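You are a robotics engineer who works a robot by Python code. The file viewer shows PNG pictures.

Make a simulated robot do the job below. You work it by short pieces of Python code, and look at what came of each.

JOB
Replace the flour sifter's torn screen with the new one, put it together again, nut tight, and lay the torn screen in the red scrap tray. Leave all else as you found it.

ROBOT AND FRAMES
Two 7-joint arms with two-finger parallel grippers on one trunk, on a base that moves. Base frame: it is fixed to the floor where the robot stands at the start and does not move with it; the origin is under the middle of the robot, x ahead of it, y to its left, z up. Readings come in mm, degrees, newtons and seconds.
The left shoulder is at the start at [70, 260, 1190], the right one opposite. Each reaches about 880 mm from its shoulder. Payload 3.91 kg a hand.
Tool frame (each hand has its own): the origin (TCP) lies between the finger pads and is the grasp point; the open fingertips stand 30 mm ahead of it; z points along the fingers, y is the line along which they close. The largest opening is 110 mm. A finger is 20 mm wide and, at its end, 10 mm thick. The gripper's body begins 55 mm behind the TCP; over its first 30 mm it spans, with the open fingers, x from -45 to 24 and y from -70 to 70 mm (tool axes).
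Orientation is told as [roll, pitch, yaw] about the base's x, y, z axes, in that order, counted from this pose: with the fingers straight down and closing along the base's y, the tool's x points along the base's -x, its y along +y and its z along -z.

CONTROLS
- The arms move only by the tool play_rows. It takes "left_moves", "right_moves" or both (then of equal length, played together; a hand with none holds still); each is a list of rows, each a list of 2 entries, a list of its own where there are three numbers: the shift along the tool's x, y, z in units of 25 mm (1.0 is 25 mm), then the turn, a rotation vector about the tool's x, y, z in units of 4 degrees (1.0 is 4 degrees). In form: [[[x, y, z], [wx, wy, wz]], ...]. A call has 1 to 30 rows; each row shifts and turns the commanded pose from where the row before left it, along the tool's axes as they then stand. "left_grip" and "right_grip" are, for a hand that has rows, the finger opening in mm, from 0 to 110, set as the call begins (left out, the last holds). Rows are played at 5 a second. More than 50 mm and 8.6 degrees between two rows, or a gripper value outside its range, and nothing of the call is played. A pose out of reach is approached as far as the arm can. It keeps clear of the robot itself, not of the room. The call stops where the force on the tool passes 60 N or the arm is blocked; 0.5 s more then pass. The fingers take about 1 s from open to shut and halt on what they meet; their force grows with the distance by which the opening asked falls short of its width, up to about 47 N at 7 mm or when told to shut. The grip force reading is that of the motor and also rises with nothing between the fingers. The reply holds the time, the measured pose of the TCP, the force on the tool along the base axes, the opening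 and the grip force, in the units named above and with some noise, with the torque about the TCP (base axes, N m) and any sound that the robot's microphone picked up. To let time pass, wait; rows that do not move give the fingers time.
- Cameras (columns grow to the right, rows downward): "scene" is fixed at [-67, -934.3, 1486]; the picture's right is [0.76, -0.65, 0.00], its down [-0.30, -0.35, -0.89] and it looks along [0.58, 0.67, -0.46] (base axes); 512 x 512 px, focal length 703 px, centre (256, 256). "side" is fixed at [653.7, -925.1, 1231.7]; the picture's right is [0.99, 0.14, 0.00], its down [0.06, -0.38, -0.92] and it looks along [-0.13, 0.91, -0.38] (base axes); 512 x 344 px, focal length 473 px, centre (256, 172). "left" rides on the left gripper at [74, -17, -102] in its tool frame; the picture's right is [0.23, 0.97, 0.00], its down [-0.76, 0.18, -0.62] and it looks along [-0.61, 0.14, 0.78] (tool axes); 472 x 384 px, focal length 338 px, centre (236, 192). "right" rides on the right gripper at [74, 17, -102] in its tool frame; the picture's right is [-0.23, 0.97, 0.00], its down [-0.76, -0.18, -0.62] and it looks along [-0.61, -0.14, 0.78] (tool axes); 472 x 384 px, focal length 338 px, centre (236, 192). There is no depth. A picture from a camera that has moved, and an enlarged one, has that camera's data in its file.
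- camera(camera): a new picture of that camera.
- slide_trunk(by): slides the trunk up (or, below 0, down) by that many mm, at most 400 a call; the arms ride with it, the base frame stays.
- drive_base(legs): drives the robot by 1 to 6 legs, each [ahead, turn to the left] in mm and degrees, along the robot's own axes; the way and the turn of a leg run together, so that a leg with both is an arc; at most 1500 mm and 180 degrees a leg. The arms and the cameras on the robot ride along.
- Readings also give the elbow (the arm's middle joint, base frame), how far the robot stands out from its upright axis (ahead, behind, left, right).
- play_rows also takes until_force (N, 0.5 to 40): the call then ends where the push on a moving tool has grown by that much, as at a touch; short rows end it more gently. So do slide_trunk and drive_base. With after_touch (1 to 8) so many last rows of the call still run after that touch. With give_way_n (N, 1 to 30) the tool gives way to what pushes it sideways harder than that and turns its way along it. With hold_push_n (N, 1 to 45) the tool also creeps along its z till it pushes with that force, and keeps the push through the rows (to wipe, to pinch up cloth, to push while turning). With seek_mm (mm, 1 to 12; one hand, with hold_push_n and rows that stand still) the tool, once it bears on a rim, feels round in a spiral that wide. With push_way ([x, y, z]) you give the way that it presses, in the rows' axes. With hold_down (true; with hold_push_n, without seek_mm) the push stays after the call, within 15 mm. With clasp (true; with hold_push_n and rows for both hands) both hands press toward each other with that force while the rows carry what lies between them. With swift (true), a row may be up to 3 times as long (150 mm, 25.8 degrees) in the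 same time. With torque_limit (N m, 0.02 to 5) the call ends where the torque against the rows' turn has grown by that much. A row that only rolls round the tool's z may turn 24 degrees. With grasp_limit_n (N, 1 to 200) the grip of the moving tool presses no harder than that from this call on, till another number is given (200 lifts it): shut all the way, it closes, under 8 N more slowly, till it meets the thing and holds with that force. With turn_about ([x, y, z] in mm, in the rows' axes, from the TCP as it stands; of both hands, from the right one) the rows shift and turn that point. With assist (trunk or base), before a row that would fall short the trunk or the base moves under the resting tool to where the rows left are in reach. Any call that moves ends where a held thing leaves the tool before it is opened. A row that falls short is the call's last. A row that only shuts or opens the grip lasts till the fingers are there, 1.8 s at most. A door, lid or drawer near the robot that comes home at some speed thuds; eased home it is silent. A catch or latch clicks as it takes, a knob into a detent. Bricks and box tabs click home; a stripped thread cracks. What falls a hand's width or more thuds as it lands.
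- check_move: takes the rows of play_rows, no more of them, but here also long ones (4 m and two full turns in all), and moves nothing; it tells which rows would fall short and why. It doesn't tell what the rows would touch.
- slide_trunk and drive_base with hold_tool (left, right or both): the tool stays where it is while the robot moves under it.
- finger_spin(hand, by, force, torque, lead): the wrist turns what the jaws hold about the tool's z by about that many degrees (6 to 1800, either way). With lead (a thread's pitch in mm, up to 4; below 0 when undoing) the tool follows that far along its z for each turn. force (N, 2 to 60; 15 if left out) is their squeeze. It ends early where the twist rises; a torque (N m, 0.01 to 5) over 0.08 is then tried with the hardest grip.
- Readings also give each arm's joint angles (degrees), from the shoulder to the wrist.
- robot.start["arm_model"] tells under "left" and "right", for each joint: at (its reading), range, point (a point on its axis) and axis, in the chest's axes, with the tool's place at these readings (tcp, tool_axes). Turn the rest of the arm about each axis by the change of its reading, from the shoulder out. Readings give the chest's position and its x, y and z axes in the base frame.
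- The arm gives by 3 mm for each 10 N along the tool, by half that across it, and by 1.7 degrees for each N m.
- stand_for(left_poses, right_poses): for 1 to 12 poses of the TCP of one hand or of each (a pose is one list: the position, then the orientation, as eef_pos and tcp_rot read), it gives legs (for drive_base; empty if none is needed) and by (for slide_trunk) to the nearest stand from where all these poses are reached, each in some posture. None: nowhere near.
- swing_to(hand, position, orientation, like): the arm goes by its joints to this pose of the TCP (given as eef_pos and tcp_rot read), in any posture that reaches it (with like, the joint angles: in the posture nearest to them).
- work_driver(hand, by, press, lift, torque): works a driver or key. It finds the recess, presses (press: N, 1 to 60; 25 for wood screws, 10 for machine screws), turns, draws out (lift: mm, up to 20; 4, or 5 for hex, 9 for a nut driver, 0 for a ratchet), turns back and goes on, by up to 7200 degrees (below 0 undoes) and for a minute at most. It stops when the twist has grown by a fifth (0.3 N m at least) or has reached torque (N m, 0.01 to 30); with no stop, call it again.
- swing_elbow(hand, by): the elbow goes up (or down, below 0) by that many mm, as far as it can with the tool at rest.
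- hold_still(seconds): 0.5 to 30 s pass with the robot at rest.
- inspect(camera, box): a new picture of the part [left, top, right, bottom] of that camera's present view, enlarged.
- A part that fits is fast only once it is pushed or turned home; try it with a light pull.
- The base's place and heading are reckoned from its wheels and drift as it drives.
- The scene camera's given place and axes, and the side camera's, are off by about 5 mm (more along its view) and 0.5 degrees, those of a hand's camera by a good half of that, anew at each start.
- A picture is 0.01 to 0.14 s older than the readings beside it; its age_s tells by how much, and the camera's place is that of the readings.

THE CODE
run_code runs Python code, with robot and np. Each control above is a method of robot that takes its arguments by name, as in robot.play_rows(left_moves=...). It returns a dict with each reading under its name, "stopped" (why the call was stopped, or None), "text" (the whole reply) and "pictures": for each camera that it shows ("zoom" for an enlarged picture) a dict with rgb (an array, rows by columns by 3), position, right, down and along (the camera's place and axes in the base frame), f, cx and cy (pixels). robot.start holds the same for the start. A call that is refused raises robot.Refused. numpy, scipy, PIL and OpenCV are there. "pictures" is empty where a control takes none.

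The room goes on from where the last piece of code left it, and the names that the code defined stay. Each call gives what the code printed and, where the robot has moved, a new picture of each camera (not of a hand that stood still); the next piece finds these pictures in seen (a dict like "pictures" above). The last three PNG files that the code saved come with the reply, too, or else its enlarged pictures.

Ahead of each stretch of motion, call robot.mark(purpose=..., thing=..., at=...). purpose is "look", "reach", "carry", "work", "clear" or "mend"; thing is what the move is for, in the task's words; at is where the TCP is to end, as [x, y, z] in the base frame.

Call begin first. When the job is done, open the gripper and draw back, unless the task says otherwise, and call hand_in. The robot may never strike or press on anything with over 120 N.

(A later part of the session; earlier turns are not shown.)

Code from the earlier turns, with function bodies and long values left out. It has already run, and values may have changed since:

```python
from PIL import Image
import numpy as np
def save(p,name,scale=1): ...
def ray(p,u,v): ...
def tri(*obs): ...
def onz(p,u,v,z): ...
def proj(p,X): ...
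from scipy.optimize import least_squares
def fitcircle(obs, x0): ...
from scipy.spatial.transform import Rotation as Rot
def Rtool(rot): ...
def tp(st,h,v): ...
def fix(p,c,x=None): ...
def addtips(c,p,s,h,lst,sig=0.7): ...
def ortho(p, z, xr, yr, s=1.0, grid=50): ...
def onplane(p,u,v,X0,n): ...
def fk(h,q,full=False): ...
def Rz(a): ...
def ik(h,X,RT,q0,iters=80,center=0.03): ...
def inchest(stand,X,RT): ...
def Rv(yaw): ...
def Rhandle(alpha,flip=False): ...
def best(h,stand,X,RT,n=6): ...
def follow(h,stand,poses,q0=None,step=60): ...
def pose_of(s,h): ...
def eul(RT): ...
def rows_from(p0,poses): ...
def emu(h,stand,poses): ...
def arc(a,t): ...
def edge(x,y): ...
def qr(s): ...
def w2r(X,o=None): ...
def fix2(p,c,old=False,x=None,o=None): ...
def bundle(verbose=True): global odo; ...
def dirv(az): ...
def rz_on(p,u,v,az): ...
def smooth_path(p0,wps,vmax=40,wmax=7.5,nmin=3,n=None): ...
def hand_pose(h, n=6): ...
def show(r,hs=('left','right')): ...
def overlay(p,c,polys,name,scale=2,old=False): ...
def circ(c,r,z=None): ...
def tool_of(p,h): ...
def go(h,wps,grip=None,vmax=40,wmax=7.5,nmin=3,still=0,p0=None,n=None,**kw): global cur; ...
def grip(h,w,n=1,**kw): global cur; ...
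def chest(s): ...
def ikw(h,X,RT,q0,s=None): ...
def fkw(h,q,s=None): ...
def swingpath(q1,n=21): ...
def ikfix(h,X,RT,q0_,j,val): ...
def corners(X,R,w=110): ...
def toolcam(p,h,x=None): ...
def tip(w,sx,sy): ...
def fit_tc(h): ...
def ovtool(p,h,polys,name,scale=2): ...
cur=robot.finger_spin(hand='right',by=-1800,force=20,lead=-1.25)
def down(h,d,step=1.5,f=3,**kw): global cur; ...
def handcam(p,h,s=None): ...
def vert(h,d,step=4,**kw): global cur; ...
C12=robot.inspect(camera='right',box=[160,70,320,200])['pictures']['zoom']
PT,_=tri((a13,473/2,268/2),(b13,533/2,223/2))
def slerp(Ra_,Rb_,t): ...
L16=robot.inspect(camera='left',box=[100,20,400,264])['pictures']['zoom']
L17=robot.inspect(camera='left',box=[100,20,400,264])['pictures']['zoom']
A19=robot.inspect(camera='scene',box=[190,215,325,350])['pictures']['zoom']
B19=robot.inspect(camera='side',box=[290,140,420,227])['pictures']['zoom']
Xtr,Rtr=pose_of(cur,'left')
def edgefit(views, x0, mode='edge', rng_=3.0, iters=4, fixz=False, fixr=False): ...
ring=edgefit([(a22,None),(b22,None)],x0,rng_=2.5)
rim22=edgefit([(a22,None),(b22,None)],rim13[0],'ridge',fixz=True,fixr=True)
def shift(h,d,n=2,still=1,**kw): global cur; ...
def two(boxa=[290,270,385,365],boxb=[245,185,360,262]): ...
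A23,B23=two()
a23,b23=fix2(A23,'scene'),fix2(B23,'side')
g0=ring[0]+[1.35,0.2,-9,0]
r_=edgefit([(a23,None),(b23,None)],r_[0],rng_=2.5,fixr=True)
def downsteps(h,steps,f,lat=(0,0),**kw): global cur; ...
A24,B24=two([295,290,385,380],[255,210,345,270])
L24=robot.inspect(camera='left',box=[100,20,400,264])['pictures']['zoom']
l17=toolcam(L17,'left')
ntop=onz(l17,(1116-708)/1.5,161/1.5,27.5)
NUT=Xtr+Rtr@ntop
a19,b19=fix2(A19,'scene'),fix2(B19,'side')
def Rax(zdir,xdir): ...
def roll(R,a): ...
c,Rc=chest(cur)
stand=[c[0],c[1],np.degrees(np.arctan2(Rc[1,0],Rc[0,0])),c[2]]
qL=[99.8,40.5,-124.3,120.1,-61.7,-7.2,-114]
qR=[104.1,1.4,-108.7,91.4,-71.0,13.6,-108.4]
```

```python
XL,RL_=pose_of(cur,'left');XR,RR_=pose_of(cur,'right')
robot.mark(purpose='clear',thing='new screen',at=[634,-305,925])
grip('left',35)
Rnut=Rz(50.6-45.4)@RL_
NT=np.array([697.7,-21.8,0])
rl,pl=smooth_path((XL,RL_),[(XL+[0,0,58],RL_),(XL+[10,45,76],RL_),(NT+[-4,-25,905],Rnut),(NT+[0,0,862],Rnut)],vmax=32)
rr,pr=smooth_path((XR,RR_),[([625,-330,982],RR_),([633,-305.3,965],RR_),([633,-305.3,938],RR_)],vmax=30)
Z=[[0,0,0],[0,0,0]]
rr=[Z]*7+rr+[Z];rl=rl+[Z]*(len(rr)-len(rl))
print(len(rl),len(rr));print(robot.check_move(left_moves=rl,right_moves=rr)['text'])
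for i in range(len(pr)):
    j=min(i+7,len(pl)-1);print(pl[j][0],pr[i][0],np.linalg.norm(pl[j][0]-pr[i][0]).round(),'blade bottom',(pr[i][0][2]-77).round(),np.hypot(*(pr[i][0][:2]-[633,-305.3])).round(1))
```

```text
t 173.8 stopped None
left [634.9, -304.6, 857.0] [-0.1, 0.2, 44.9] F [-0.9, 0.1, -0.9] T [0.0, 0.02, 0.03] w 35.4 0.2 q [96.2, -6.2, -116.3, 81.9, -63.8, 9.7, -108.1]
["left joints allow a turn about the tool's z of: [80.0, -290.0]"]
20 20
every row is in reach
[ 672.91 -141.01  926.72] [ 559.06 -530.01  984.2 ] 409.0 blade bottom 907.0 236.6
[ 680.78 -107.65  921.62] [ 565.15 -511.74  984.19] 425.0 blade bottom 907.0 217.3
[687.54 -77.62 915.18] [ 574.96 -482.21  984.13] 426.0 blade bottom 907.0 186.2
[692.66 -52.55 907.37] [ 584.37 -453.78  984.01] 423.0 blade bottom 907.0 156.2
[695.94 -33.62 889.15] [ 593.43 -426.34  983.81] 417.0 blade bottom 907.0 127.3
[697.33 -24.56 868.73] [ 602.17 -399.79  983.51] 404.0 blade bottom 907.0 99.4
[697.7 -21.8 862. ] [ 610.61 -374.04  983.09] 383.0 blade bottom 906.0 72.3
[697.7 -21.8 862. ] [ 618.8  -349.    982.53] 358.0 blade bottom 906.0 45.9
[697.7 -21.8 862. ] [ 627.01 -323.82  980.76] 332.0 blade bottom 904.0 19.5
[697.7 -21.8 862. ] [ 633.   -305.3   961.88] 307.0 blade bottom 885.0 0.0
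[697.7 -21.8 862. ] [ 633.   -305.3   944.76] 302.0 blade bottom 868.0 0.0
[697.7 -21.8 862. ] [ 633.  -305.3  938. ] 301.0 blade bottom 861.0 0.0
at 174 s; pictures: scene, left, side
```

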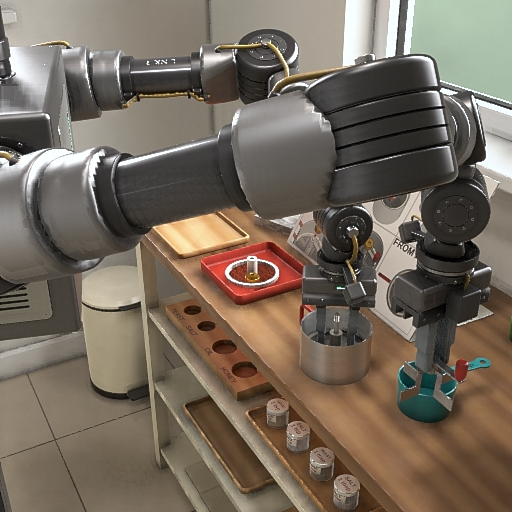

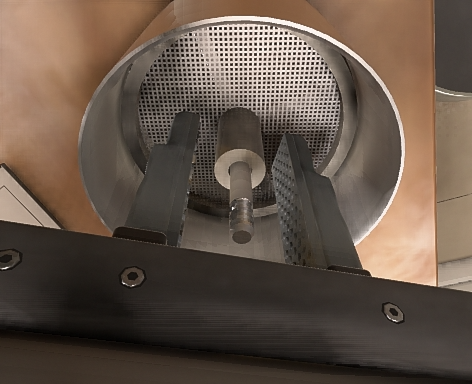

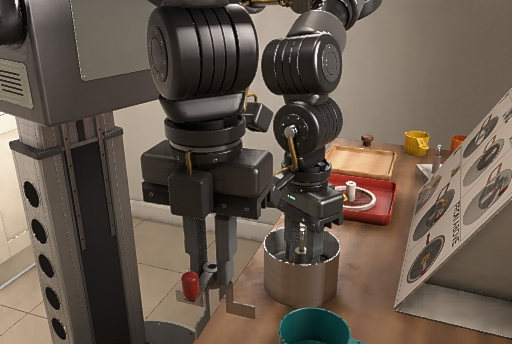

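```python
rl,pl=smooth_path((XL,RL_),[(XL+[0,0,66],RL_),(XL+[10,45,80],RL_),(NT+[-4,-25,905],Rnut),(NT+[0,0,862],Rnut)],vmax=30)
rr,pr=smooth_path((XR,RR_),[([615,-360,985],RR_),([633,-305.3,980],RR_),([633,-305.3,938],RR_)],vmax=24)
rr=[Z]*6+rr+[Z];rl=rl+[Z]*(len(rr)-len(rl));print(len(rl),len(rr));print([p[0] for p in pr[-6:]])
robot.mark(purpose='carry',thing='agitator',at=[633,-305.3,890])
cur=robot.play_rows(left_moves=rl,right_moves=rr,right_grip=0);show(cur)
S25=cur
A25,B25=two([290,270,385,365],[255,190,355,257]);save(A25,'a.png',2);save(B25,'b.png',2)
C25=robot.inspect(camera='right',box=[160,70,320,200])['pictures']['zoom']
Image.fromarray(np.hstack([C12['rgb'],C25['rgb']]).astype(np.uint8)).resize((1416,576),Image.LANCZOS).save('c.png')
```

```text
22 22
[array([ 620.07, -344.61,  984.7 ]), array([ 628.98, -317.51,  982.96]), array([ 633.  , -305.3 ,  979.75]), array([ 633.  , -305.3 ,  962.07]), array([ 633.  , -305.3 ,  944.28]), array([ 633. , -305.3,  938. ])]
t 178.4 stopped None
left [699.8, -21.1, 858.2] [-0.2, 0.3, 50.0] F [-0.4, -0.6, -0.1] T [-0.01, -0.05, -0.03] w 35.4 0.1 q [98.2, 37.5, -120.3, 121.2, -64.7, -7.2, -111.4]
right [634.0, -303.0, 939.0] [0.2, 0.4, -99.7] F [-0.1, 0.0, -0.8] T [0.01, 0.02, -0.04] w 16.7 28.1 q [104.4, 0.4, -111.5, 91.0, -68.0, 13.9, -107.8]
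["left joints allow a turn about the tool's z of: [60.0, -280.0]", "right joints allow a turn about the tool's z of: [280.0, -70.0]"]
at 178 s; pictures: scene, right, left, side, a.png, b.png, c.png
```

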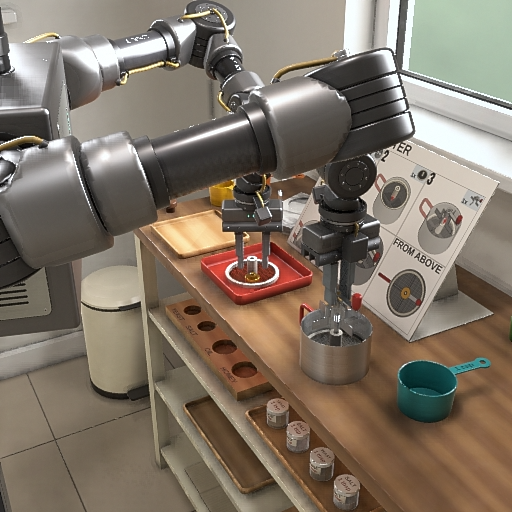

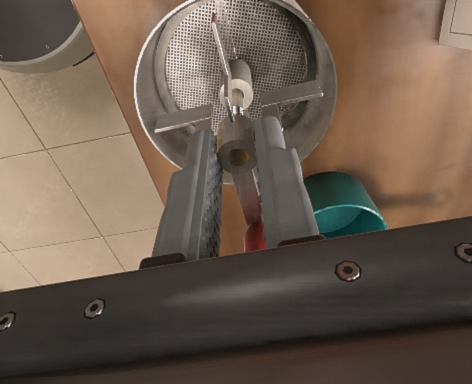

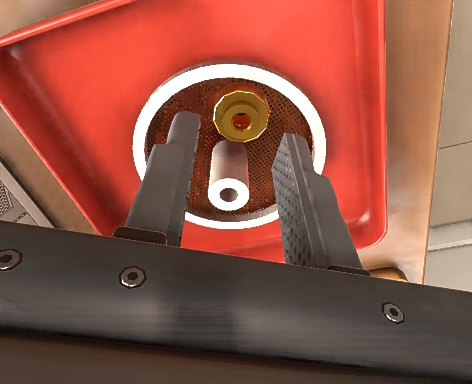

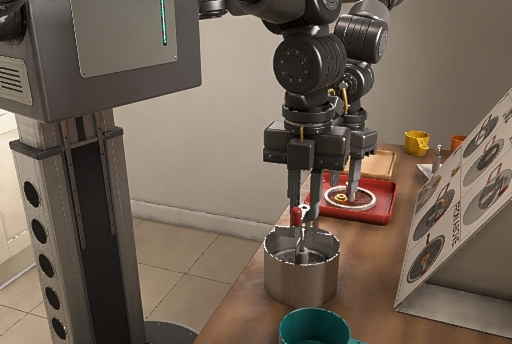

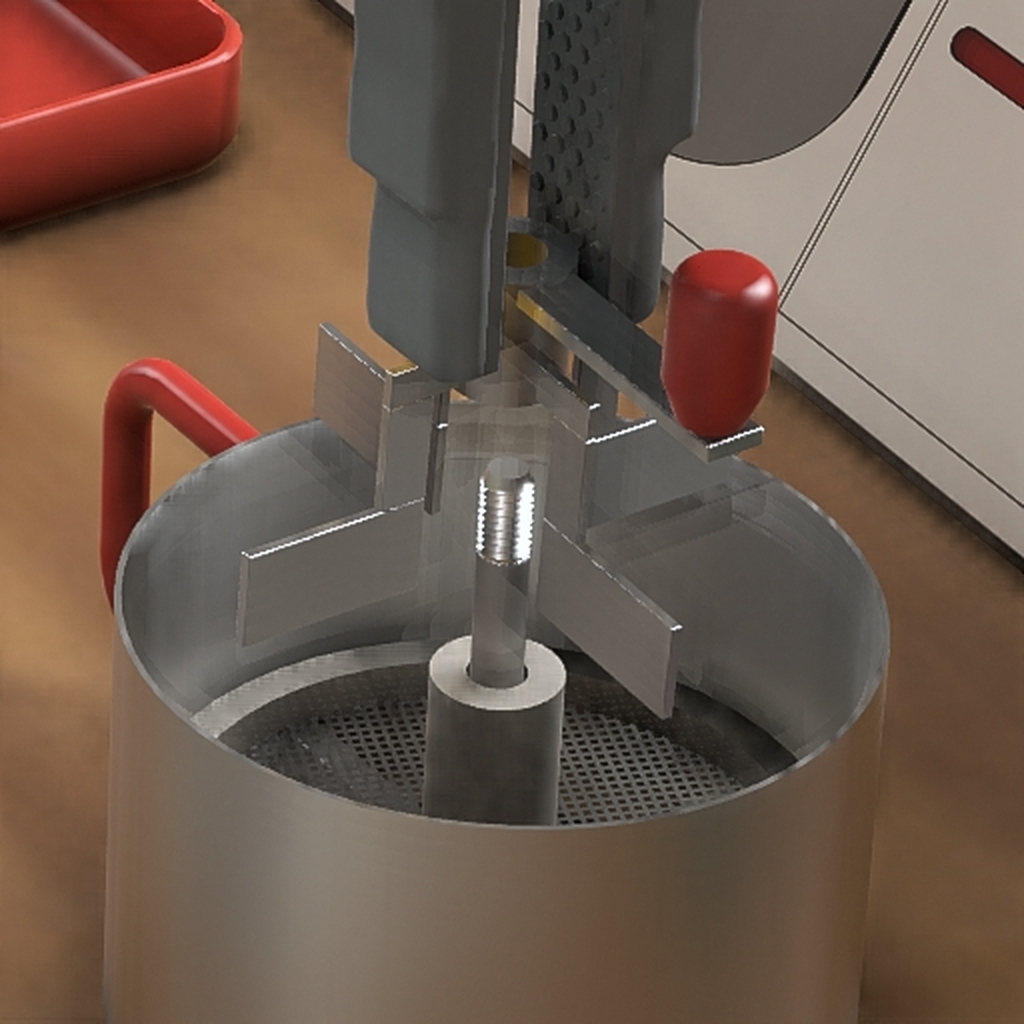

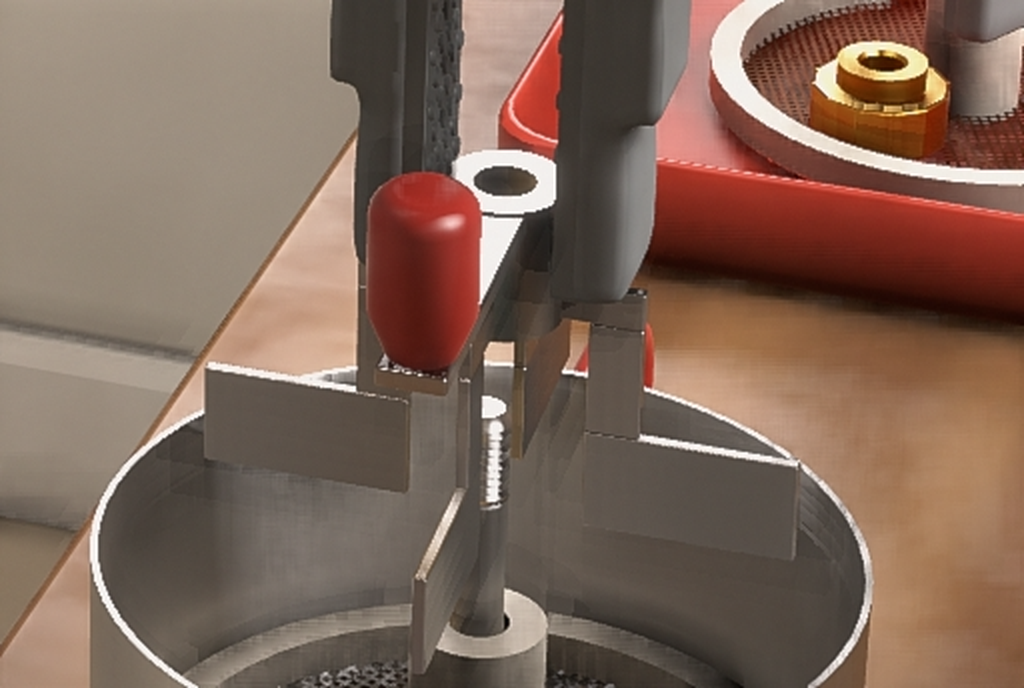

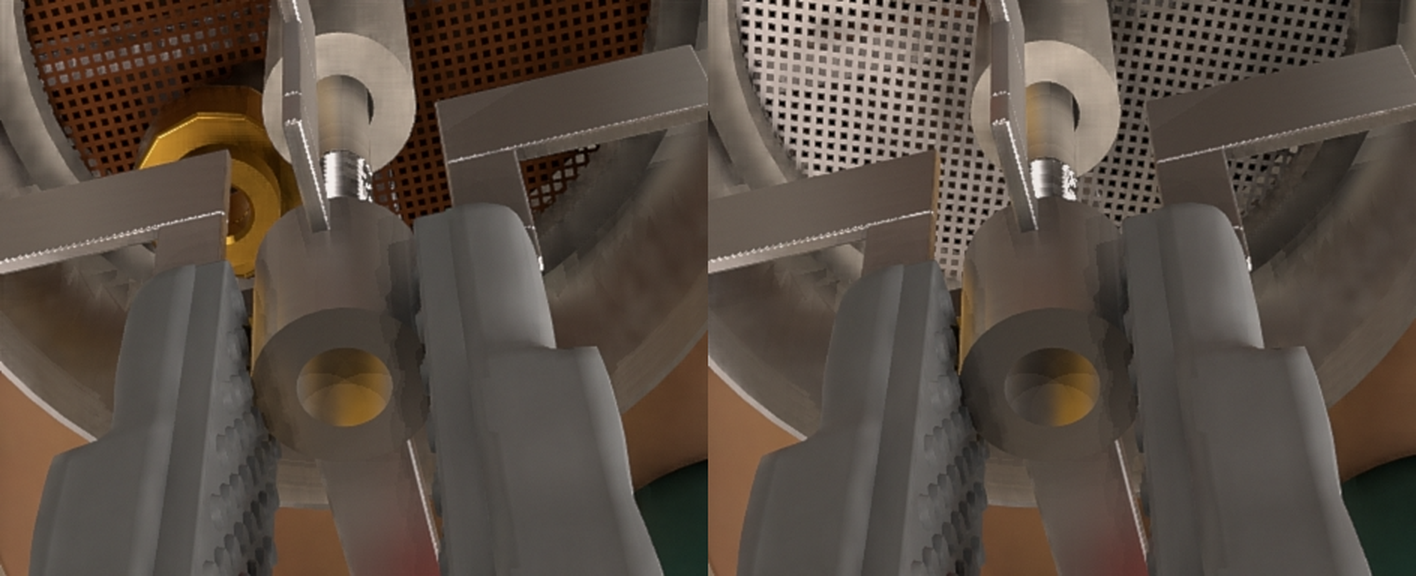

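```python
a25,b25=fix2(A25,'scene'),fix2(B25,'side')
hub=tri((a25,521/2,250/2),(b25,505/2,181/2));tipP=tri((a25,507/2,470/2),(b25,487/2,407/2));slv=tri((a25,497/2,673/2),(b25,479/2,622/2))
kn=tri((a25,724/2,271/2),(b25,424/2,192/2))
print('hub',hub,'\ntip',tipP,'\nsleeve',slv,'\nknob',kn)
rim25=edgefit([(a25,None),(b25,None)],rim22[0]+[0.6,-0.5,0,0],'ridge',fixz=True,fixr=True);print(rim25)
# blade tips (top outer corners) give the axis lower down
print(onz(b25,207/2,364/2,hub[0][2]-42),onz(b25,799/2,462/2,hub[0][2]-42),tri((a25,243/2,555/2),(b25,207/2,364/2)),tri((a25,677/2,629/2),(b25,420/2,579/2)))
c25=toolcam(C25,'right');zt=hub[0][2]+17.5-850.6
print('sleeve in tool',onz(c25,(1045-708)/1.5,100/1.5,zt),'hub in tool',onz(c25,(1052-708)/1.5,387/1.5,17.5))
```

```text
hub (array([ 634.13, -304.34,  921.93]), [0.09568509748654684, 0.09568509748648457]) 
tip (array([ 632.73, -305.2 ,  885.83]), [0.08451009712754405, 0.08451009712756445]) 
sleeve (array([ 632.74, -305.41,  850.29]), [0.08009171329277667, 0.0800917132927795]) 
knob (array([ 626.33, -349.54,  942.43]), [0.13985418529020605, 0.13985418529019325])
(array([ 632.29, -305.76,  862.67,   55.77]), np.float64(0.39786936695840636), 217)
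[ 590.12 -288.29  879.93] [ 677.26 -303.4   879.93] (array([ 590.87, -293.94,  883.17]), [0.06881001705903395, 0.06881001705904607]) (array([ 626.94, -344.86,  880.93]), [0.07189394502328127, 0.07189394502326284])
sleeve in tool [-0.12 -0.55 88.83] hub in tool [ 0.18  0.13 17.5 ]
at 178 s; pictures: none, as the robot has not moved
```

```python
obs=[(a25,'hub',521,250),(b25,'hub',505,181),(a25,'knob',724,271),(b25,'knob',424,192),
     (a25,'b270',243,555),(b25,'b270',207,364),(a25,'b0',677,629),(b25,'b0',420,579),(b25,'b90',799,462),(a25,'b180',322,324)]
def resA(x):
    R=Rot.from_rotvec(np.radians([x[3],x[4],0])).as_matrix()@Rz(x[5]);out=[]
    for q,n,u,v in obs:
        P={'hub':[0,0,0],'knob':[46.6,0,22.2]}.get(n)
        if P is None: P=dirv(float(n[1:]))*x[6]+[0,0,x[7]]
        out+=list(proj(q,x[:3]+R@np.array(P,float))*2-[u,v])
    return out
s=least_squares(resA,[634,-304,922,0,0,-100,44,-39]);print(s.x,np.array(s.fun))
Rt=Rot.from_rotvec(np.radians([s.x[3],s.x[4],0])).as_matrix()
print('hub bottom',s.x[:3]+Rt@[0,0,-21.3],'blade bottom',s.x[:3]+Rt@[0,0,-56])
```

```text
[ 634.12 -303.16  921.81    2.2     0.01  -99.6    44.03  -38.77] [-5.93 -1.83  0.8  -3.61  2.2   3.32  0.28  1.72  1.17  1.01 -1.32 -0.31
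  0.5  -1.22 -1.09 -2.79  2.31  2.5   2.06  1.34]
hub bottom [ 634.12 -302.35  900.52] blade bottom [ 634.12 -301.02  865.85]
at 178 s; pictures: none, as the robot has not moved
```

```python
X,R=pose_of(cur,'right');Bt=X+R@[0,0,38.8];Rc_=Rot.from_rotvec(np.radians([-2.0,0,0])).as_matrix()
X1=Bt+Rc_@(X-Bt)+[-1.3,-1.7,-10.5]
go('right',[(X1,Rc_@R)],n=3,still=1)
A26,B26=two([290,270,385,365],[255,190,355,257]);save(A26,'a.png',2);save(B26,'b.png',2)
C26=robot.inspect(camera='right',box=[160,70,320,200])['pictures']['zoom'];save(C26,'c.png',2)
```

```text
t 179.5 stopped None
right [632.2, -305.1, 929.8] [0.7, -1.6, -99.8] F [0.9, 0.6, -0.9] T [0.02, -0.01, 0.02] w 16.7 27.9 q [103.8, -0.6, -112.5, 91.1, -68.5, 12.4, -107.1]
["right joints allow a turn about the tool's z of: [280.0, -70.0]"]
at 180 s; pictures: scene, right, side, a.png, b.png, c.png
```

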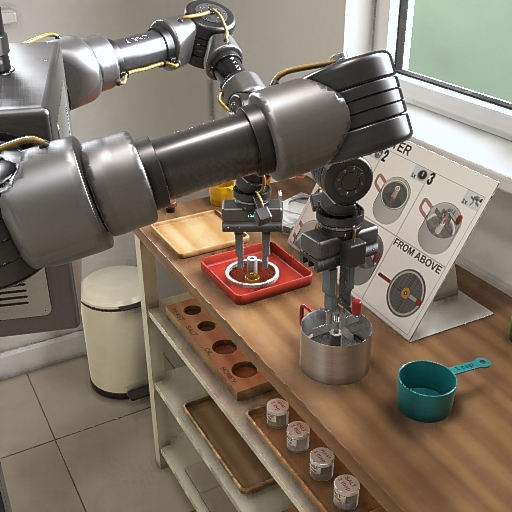

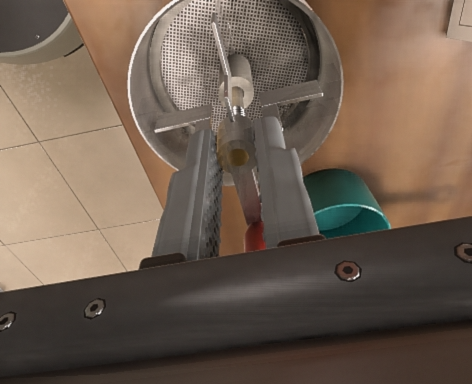

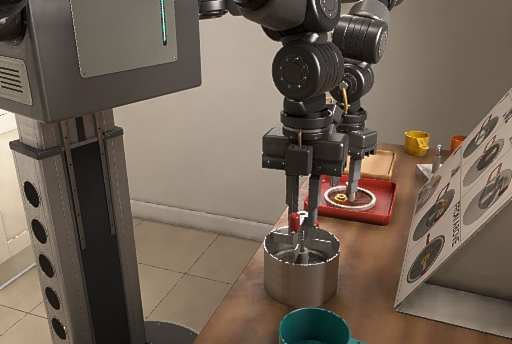

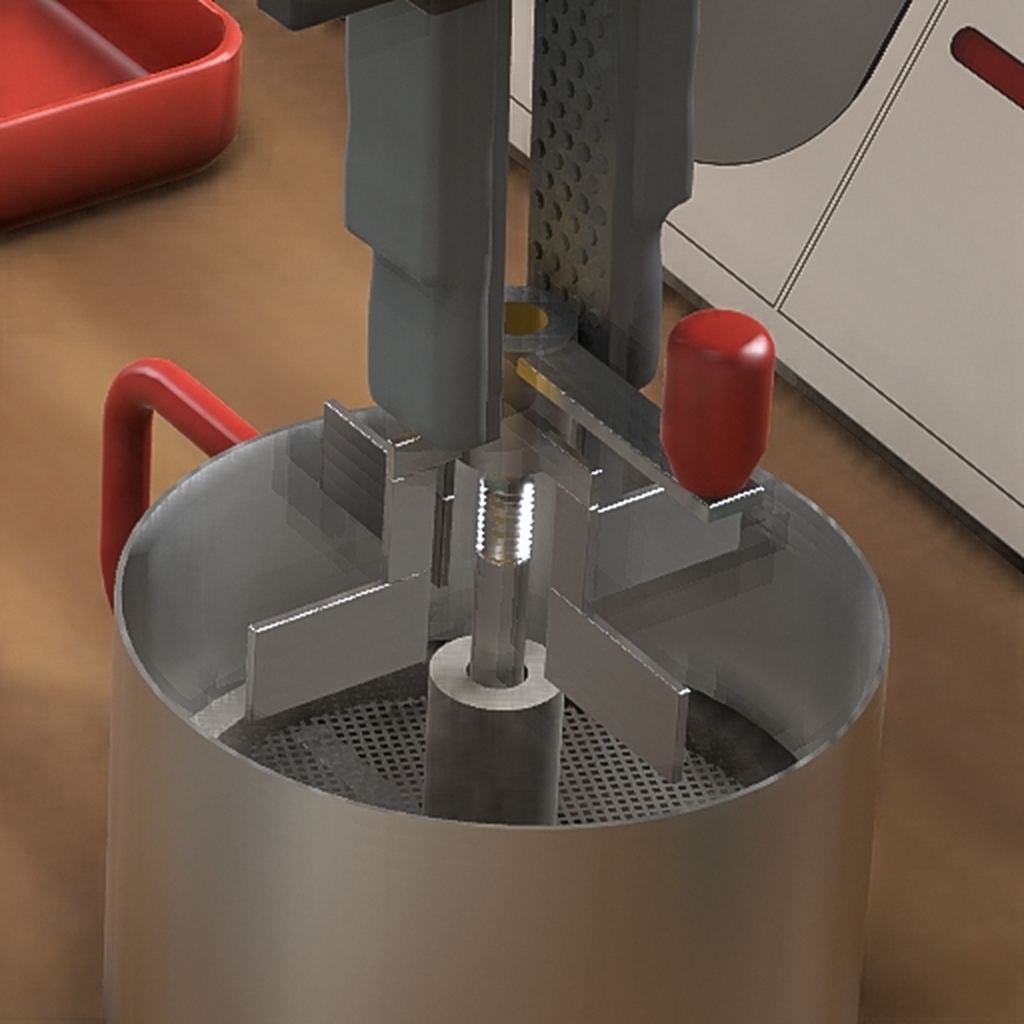

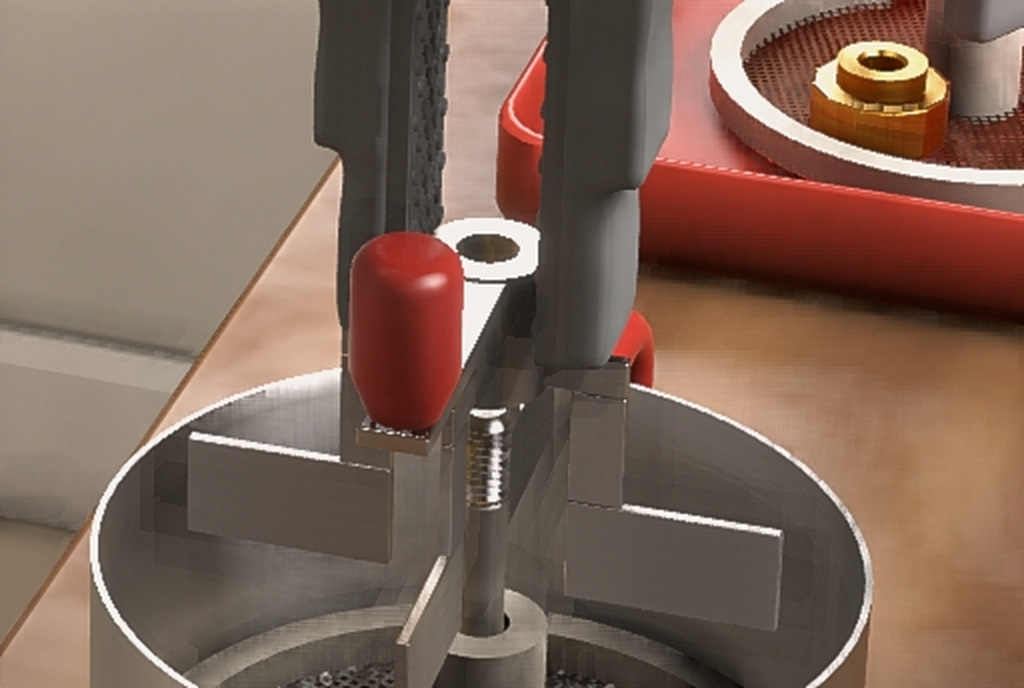

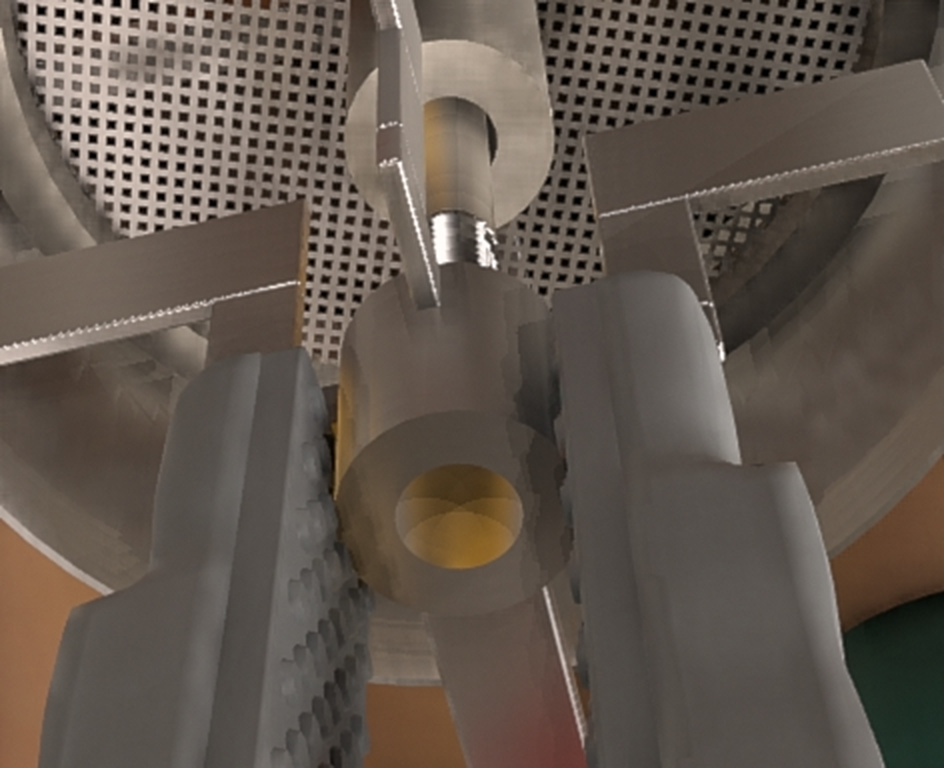

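```python
a26,b26=fix2(A26,'scene'),fix2(B26,'side')
obs=[(a26,'hub',517,319),(b26,'hub',489,248),(a26,'knob',722,330),(b26,'knob',407,252),
     (a26,'b270',251,629),(b26,'b270',190,435),(a26,'b0',685,691),(b26,'b0',403,643),(b26,'b90',781,533),(a26,'b180',327,403)]
s=least_squares(resA,s.x);print(s.x,np.array(s.fun))
Rt=Rot.from_rotvec(np.radians([s.x[3],s.x[4],0])).as_matrix()
print('hub bottom',s.x[:3]+Rt@[0,0,-21.3],'blade bottom',s.x[:3]+Rt@[0,0,-56],'post',tipP[0],slv[0])
```

```text
[ 632.22 -305.49  912.06    0.09    0.05  -99.36   43.94  -38.64] [-2.82 -1.73 -0.22 -2.47  0.62  3.08  1.62  0.94  0.69  1.15 -1.1  -0.22
 -0.01  0.   -0.9  -2.7   1.77  1.    1.9   1.15]
hub bottom [ 632.2  -305.46  890.76] blade bottom [ 632.16 -305.41  856.06] post [ 632.73 -305.2   885.83] [ 632.74 -305.41  850.29]
at 180 s; pictures: none, as the robot has not moved
```

```python
X,R=pose_of(cur,'right')
steps=[2]*5+[4]*6+[1.5]*7
rows=[[list(map(float,R.T@np.array([0.25*(i<2),0.1*(i<2),-s_])/25)),[0,0,0]] for i,s_ in enumerate(steps)]
cur=robot.play_rows(right_moves=rows,until_force=5);show(cur,['right'])
A27,B27=two([295,275,385,365],[255,210,345,270]);save(A27,'a.png',2);save(B27,'b.png',2)
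L27=robot.inspect(camera='left',box=[130,50,350,229])['pictures']['zoom']
X,R=pose_of(cur,'left');zt=X[2]-811.9
ovtool(L27,'left',[circ([2.5,0,zt],9),[[2.5,0,zt]],circ([2.5,0,zt+6],14)],'c.png')
```

```text
t 183.2 stopped stopped in row 16 (right hand): the force on the tool changed by as much as was asked; the commanded pose now lies on the row's line, as far along as the tool got
right [633.1, -303.8, 889.6] [0.6, -1.7, -99.8] F [-0.1, 0.7, -0.1] T [0.0, -0.01, 0.04] w 16.7 27.6 q [99.6, -1.6, -114.9, 88.8, -66.4, 9.0, -108.1]
["right joints allow a turn about the tool's z of: [280.0, -70.0]", "stopped in row 16 (right hand): the force on the tool changed by as much as was asked; the commanded pose now lies on the row's line, as far along as the tool got"]
at 183 s; pictures: scene, right, side, a.png, b.png, c.png
```

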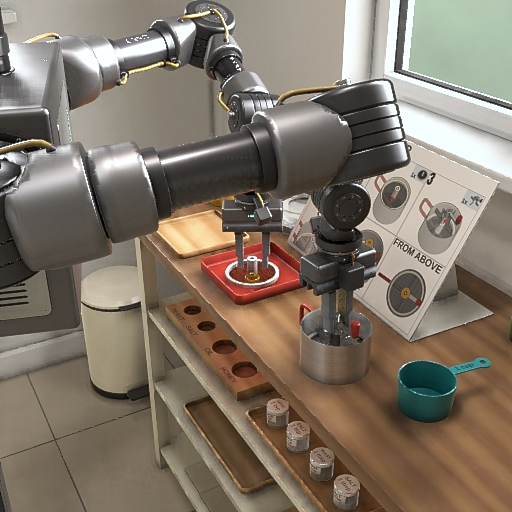

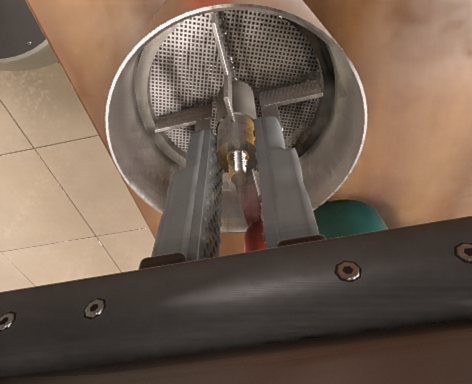

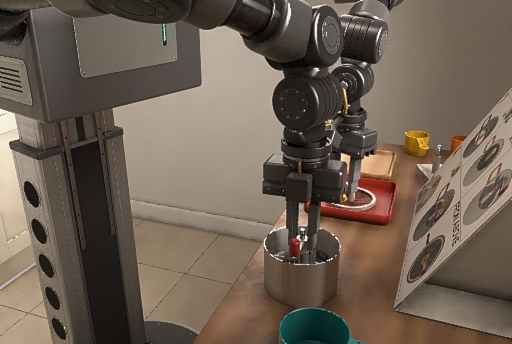

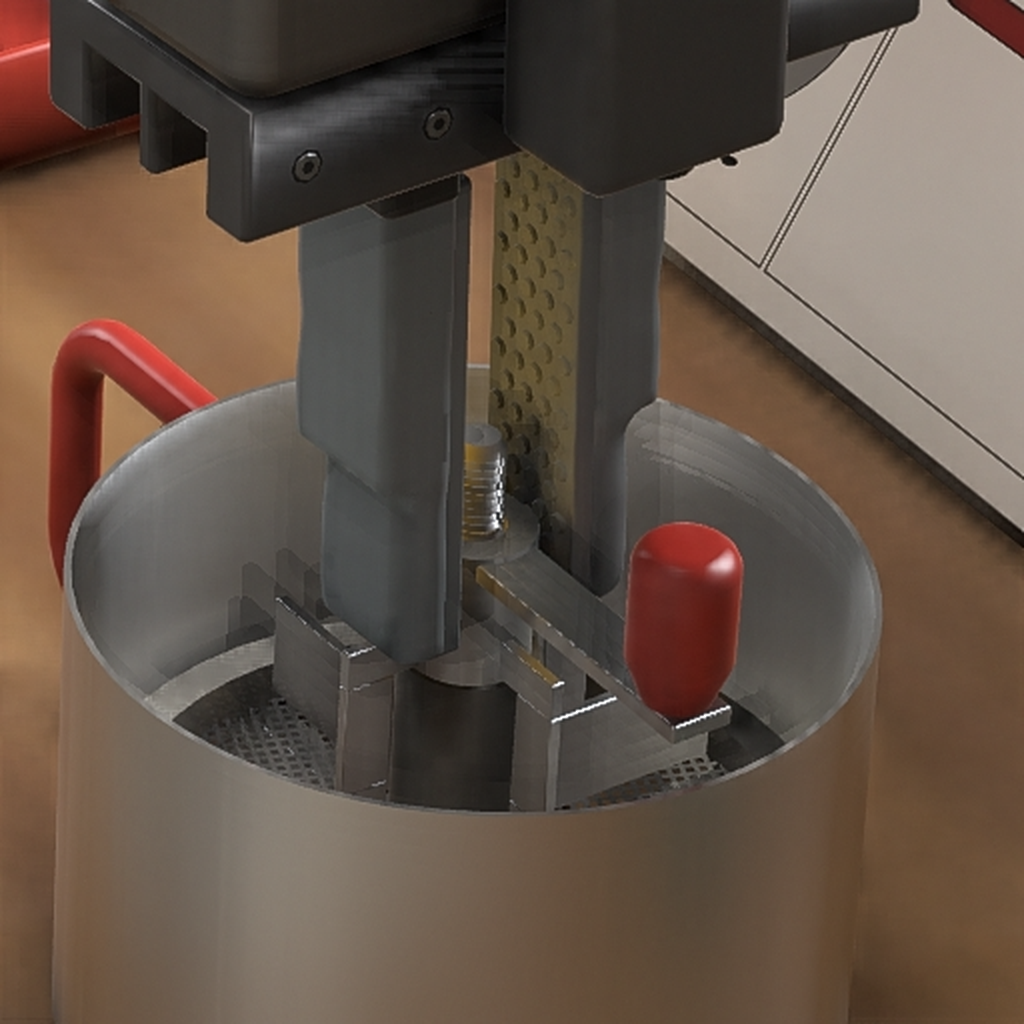

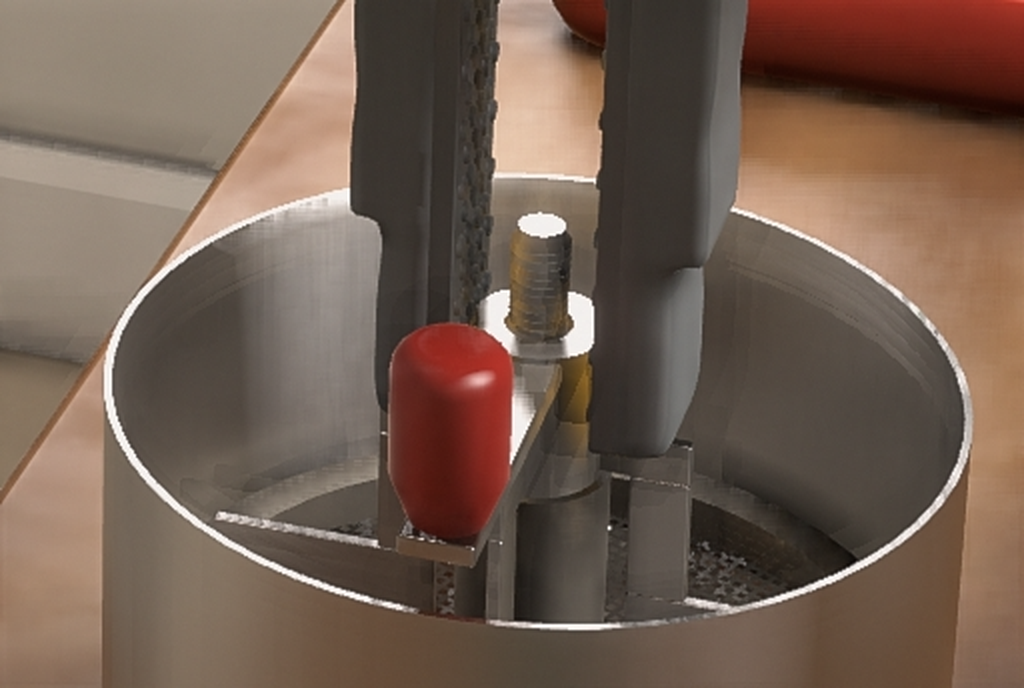

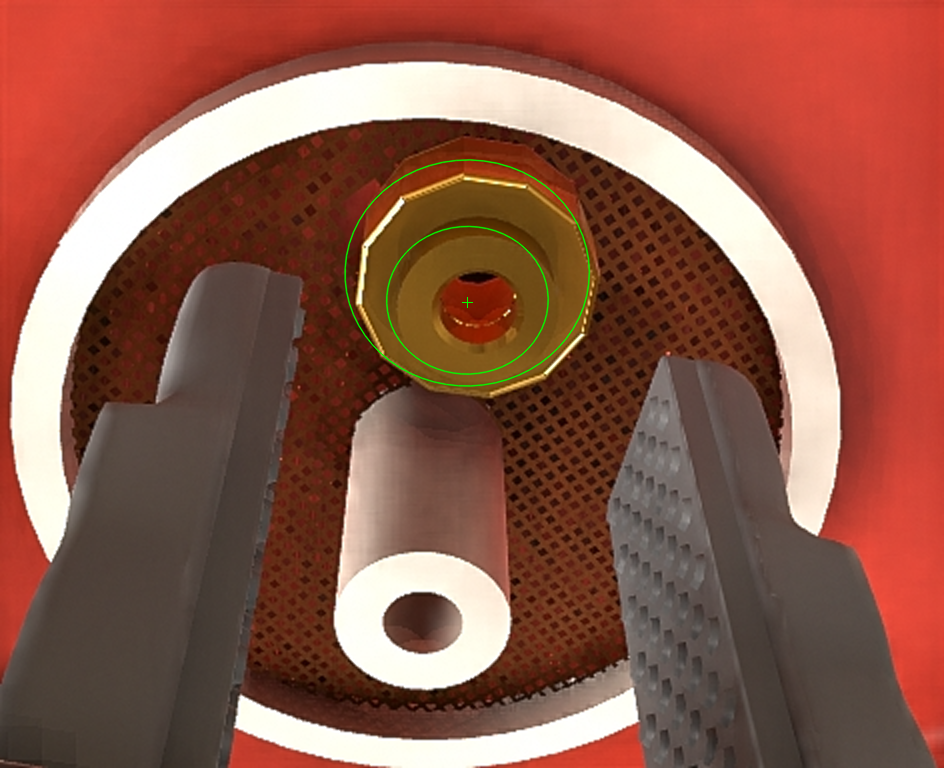

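```python
l27=toolcam(L27,'left')
pp=[(u/2,v/2) for u,v in[(12,410),(841,420),(430,62),(200,112),(660,115),(430,767),(60,243),(790,250)]]
def rs(x): return [np.hypot(*(onz(l27,u,v,x[2])[:2]-x[:2]))-53 for u,v in pp]
f=least_squares(rs,[-26,0,57]);print('ring',f.x,f.fun)
zr=f.x[2]
print('sleeve top',onz(l27,423/2,622/2,zr-30),'inner r',np.hypot(*(onz(l27,430/2,119/2,zr)[:2]-f.x[:2])))
for dz in(-11,-10,-9,-8):
    print(dz,'collar',onz(l27,478/2,308/2,zr+dz),np.linalg.norm(onz(l27,397/2,308/2,zr+dz)-onz(l27,559/2,308/2,zr+dz)))
for dz in(-5,-4,-3,-2):
    P=np.array([onz(l27,u/2,v/2,zr+dz) for u,v in[(464,175),(528,185),(578,222),(596,275),(584,332),(546,377),(489,397),(428,386),(381,350),(358,302),(365,246),(402,198)]])
    c_=P.mean(0);print(dz,c_,np.linalg.norm(P-c_,axis=1).mean(),(np.degrees(np.arctan2(*(P-c_)[:,[1,0]].T))%30).round())
print('bottom corner',[onz(l27,468/2,137/2,zr+dz) for dz in (5,6,7,8)])
print(cur['left_eef_pos'],cur['left_tcp_rot'])
```

```text
ring [-27.35   1.88  56.4 ] [-0.06 -0.1  -0.38  0.12  0.65  0.08 -0.03 -0.29]
sleeve top [-27.63   1.92  26.4 ] inner r 46.46640004147066
-11 collar [ 2.55  1.19 45.4 ] 18.013963970884408
-10 collar [ 2.06  1.33 46.4 ] 18.13636643383626
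-9 collar [ 1.57  1.46 47.4 ] 18.258768896788112
-8 collar [ 1.08  1.59 48.4 ] 18.38117135973996
-5 [ 1.79  1.28 51.4 ] 13.799849750748992 [11. 11. 11.  9. 10. 10. 10. 11. 12. 10. 10. 10.]
-4 [ 1.31  1.4  52.4 ] 13.889944772857698 [11. 11. 11.  9. 10. 10. 10. 11. 12. 10. 10. 10.]
-3 [ 0.84  1.53 53.4 ] 13.980039794966407 [11. 11. 11.  9. 10. 10. 10. 11. 12. 10. 10. 10.]
-2 [ 0.37  1.66 54.4 ] 14.070134817075116 [11. 11. 11.  9. 10. 10. 10. 11. 12. 10. 10. 10.]
bottom corner [array([15.27, -2.91, 61.4 ]), array([14.9 , -2.81, 62.4 ]), array([14.54, -2.72, 63.4 ]), array([14.18, -2.63, 64.4 ])]
[699.6, -21.1, 858.1] [-0.2, 0.3, 50.0]
at 183 s; pictures: none, as the robot has not moved
```

```python
robot.mark(purpose='clear',thing='agitator',at=[633,-304,935])
grip('right',32)
robot.mark(purpose='mend',thing='nut',at=[699.6,-19,826.5])
d=np.array([1.5-3.3,1.4,31.6]);fr=np.array([5,5,5,5,4,3,2,1.5,1.1]);fr=fr/fr.sum()
lat=np.array([0.5,0.5]+[0]*7)
rows=[[[float(d[0]*l/25),float(d[1]*l/25),float(d[2]*f_/25)],[0,0,0]] for f_,l in zip(fr,lat)]
cur=robot.play_rows(left_moves=rows,until_force=3);show(cur,['left'])
L28=robot.inspect(camera='left',box=[130,50,350,229])['pictures']['zoom']
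ovtool(L28,'left',[circ([3.3,0,15.2],9),[[3.3,0,15.2]],circ([3.3,0,20.7],14)],'c.png')
B28=robot.inspect(camera='side',box=[315,170,390,220])['pictures']['zoom'];save(B28,'b.png',2)
```

```text
t 183.8 stopped None
right [633.5, -303.8, 889.4] [0.6, -1.7, -99.8] F [-0.1, 0.7, -0.6] T [-0.02, -0.02, 0.01] w 31.9 0.0 q [99.6, -1.6, -114.9, 88.8, -66.4, 9.1, -108.1]
["right joints allow a turn about the tool's z of: [280.0, -70.0]"]
t 186.6 stopped stopped in row 9 (left hand): the force on the tool changed by as much as was asked; the commanded pose now lies on the row's line, as far along as the tool got
left [698.6, -20.1, 828.0] [-0.2, 0.3, 50.0] F [-1.2, 1.1, 0.7] T [-0.03, -0.01, 0.0] w 35.4 0.0 q [93.9, 37.2, -121.1, 118.3, -62.7, -10.4, -114.1]
["left joints allow a turn about the tool's z of: [60.0, -290.0]", "stopped in row 9 (left hand): the force on the tool changed by as much as was asked; the commanded pose now lies on the row's line, as far along as the tool got"]
at 187 s; pictures: scene, right, left, side, c.png, b.png
```

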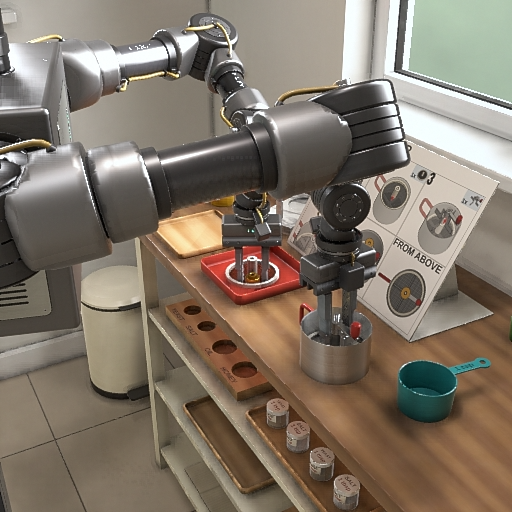

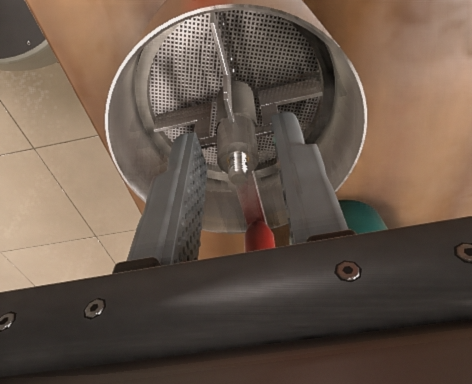

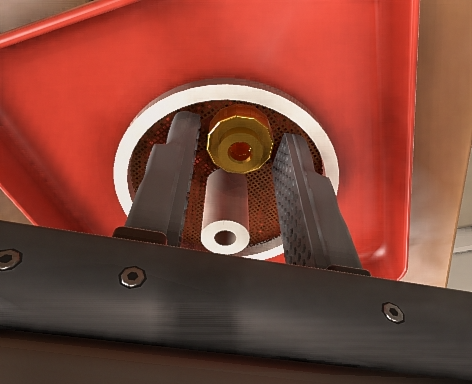

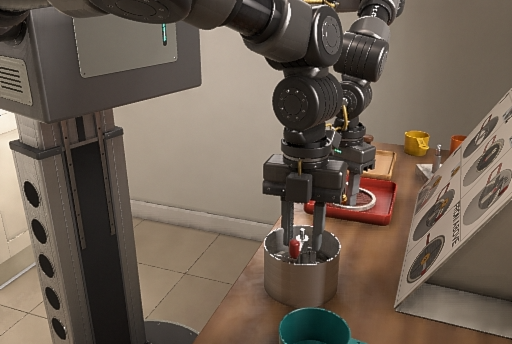

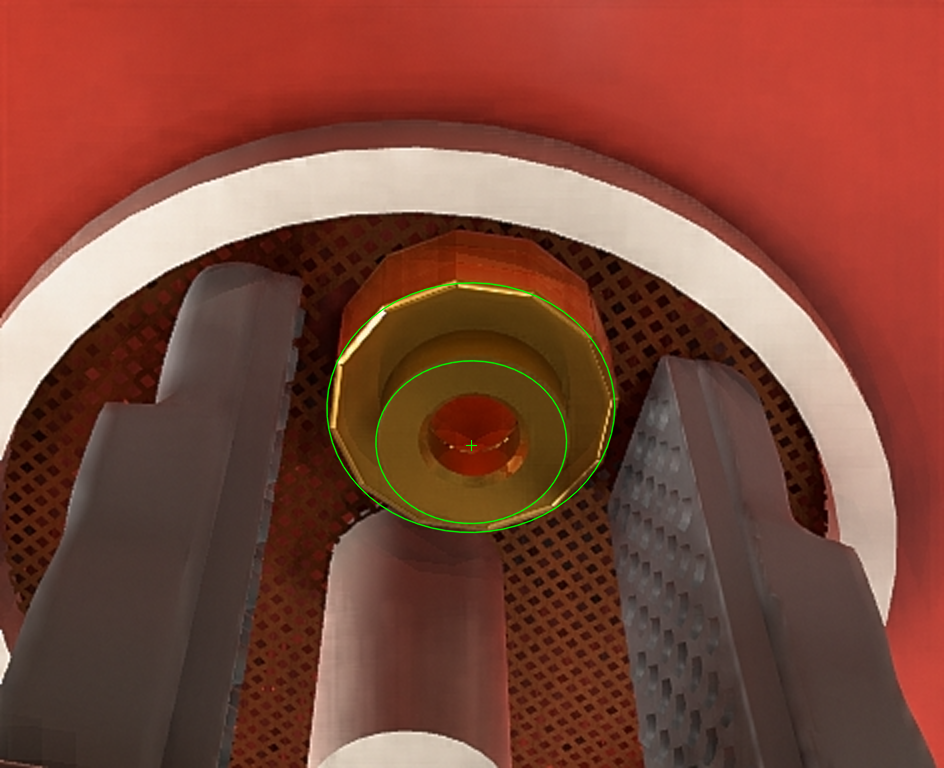

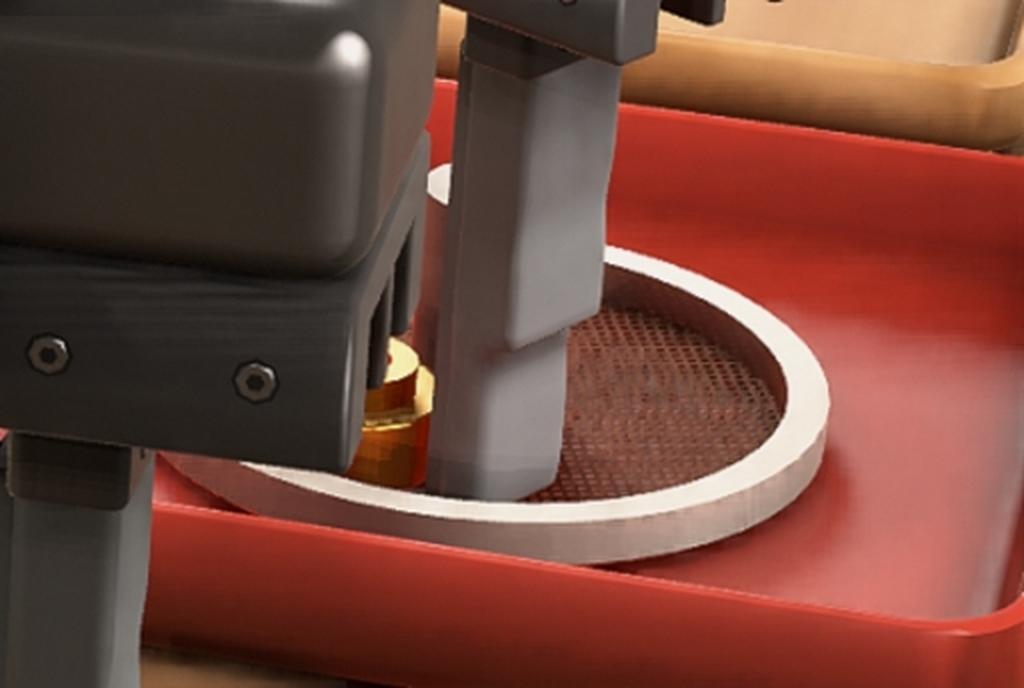

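```python
grip('left',0,grasp_limit_n=22)
L29=robot.inspect(camera='left',box=[130,50,350,229])['pictures']['zoom']
XL,RL_=pose_of(cur,'left');XR,RR_=pose_of(cur,'right')
if 24<cur['left_grip_width']<29:
    rl,_=smooth_path((XL,RL_),[(XL+[0,0,50],RL_)],vmax=12)
    rr,_=smooth_path((XR,RR_),[(XR+[0,0,50],RR_)],n=len(rl))
    cur=robot.play_rows(left_moves=rl,right_moves=rr,left_grip=0,right_grip=40);show(cur)
L30=robot.inspect(camera='left',box=[130,50,350,229])['pictures']['zoom']
Image.fromarray(np.hstack([L29['rgb'],L30['rgb']]).astype(np.uint8)).resize((1416,576),Image.LANCZOS).save('c.png')
A30=robot.inspect(camera='scene',box=[205,220,295,310])['pictures']['zoom'];save(A30,'a.png',2)
```

```text
t 187.5 stopped None
left [698.4, -20.3, 827.9] [0.0, 0.2, 50.1] F [-0.1, 0.4, 1.1] T [-0.02, -0.02, 0.0] w 27.2 22.4 q [93.9, 37.2, -121.0, 118.3, -62.8, -10.3, -114.1]
["left joints allow a turn about the tool's z of: [60.0, -290.0]"]
t 189.3 stopped None
left [699.0, -18.7, 876.0] [0.0, 0.2, 50.1] F [0.2, 0.3, 0.1] T [-0.02, 0.01, 0.0] w 27.2 22.5 q [100.1, 38.5, -118.6, 122.7, -66.8, -5.0, -110.6]
right [635.1, -303.6, 940.9] [0.6, -1.7, -99.8] F [0.4, -0.4, 0.2] T [-0.01, -0.02, -0.03] w 40.1 0.1 q [104.7, -0.6, -111.7, 91.1, -69.4, 13.3, -107.1]
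["left joints allow a turn about the tool's z of: [60.0, -280.0]", "right joints allow a turn about the tool's z of: [280.0, -70.0]"]
at 189 s; pictures: scene, right, left, side, c.png, a.png
```

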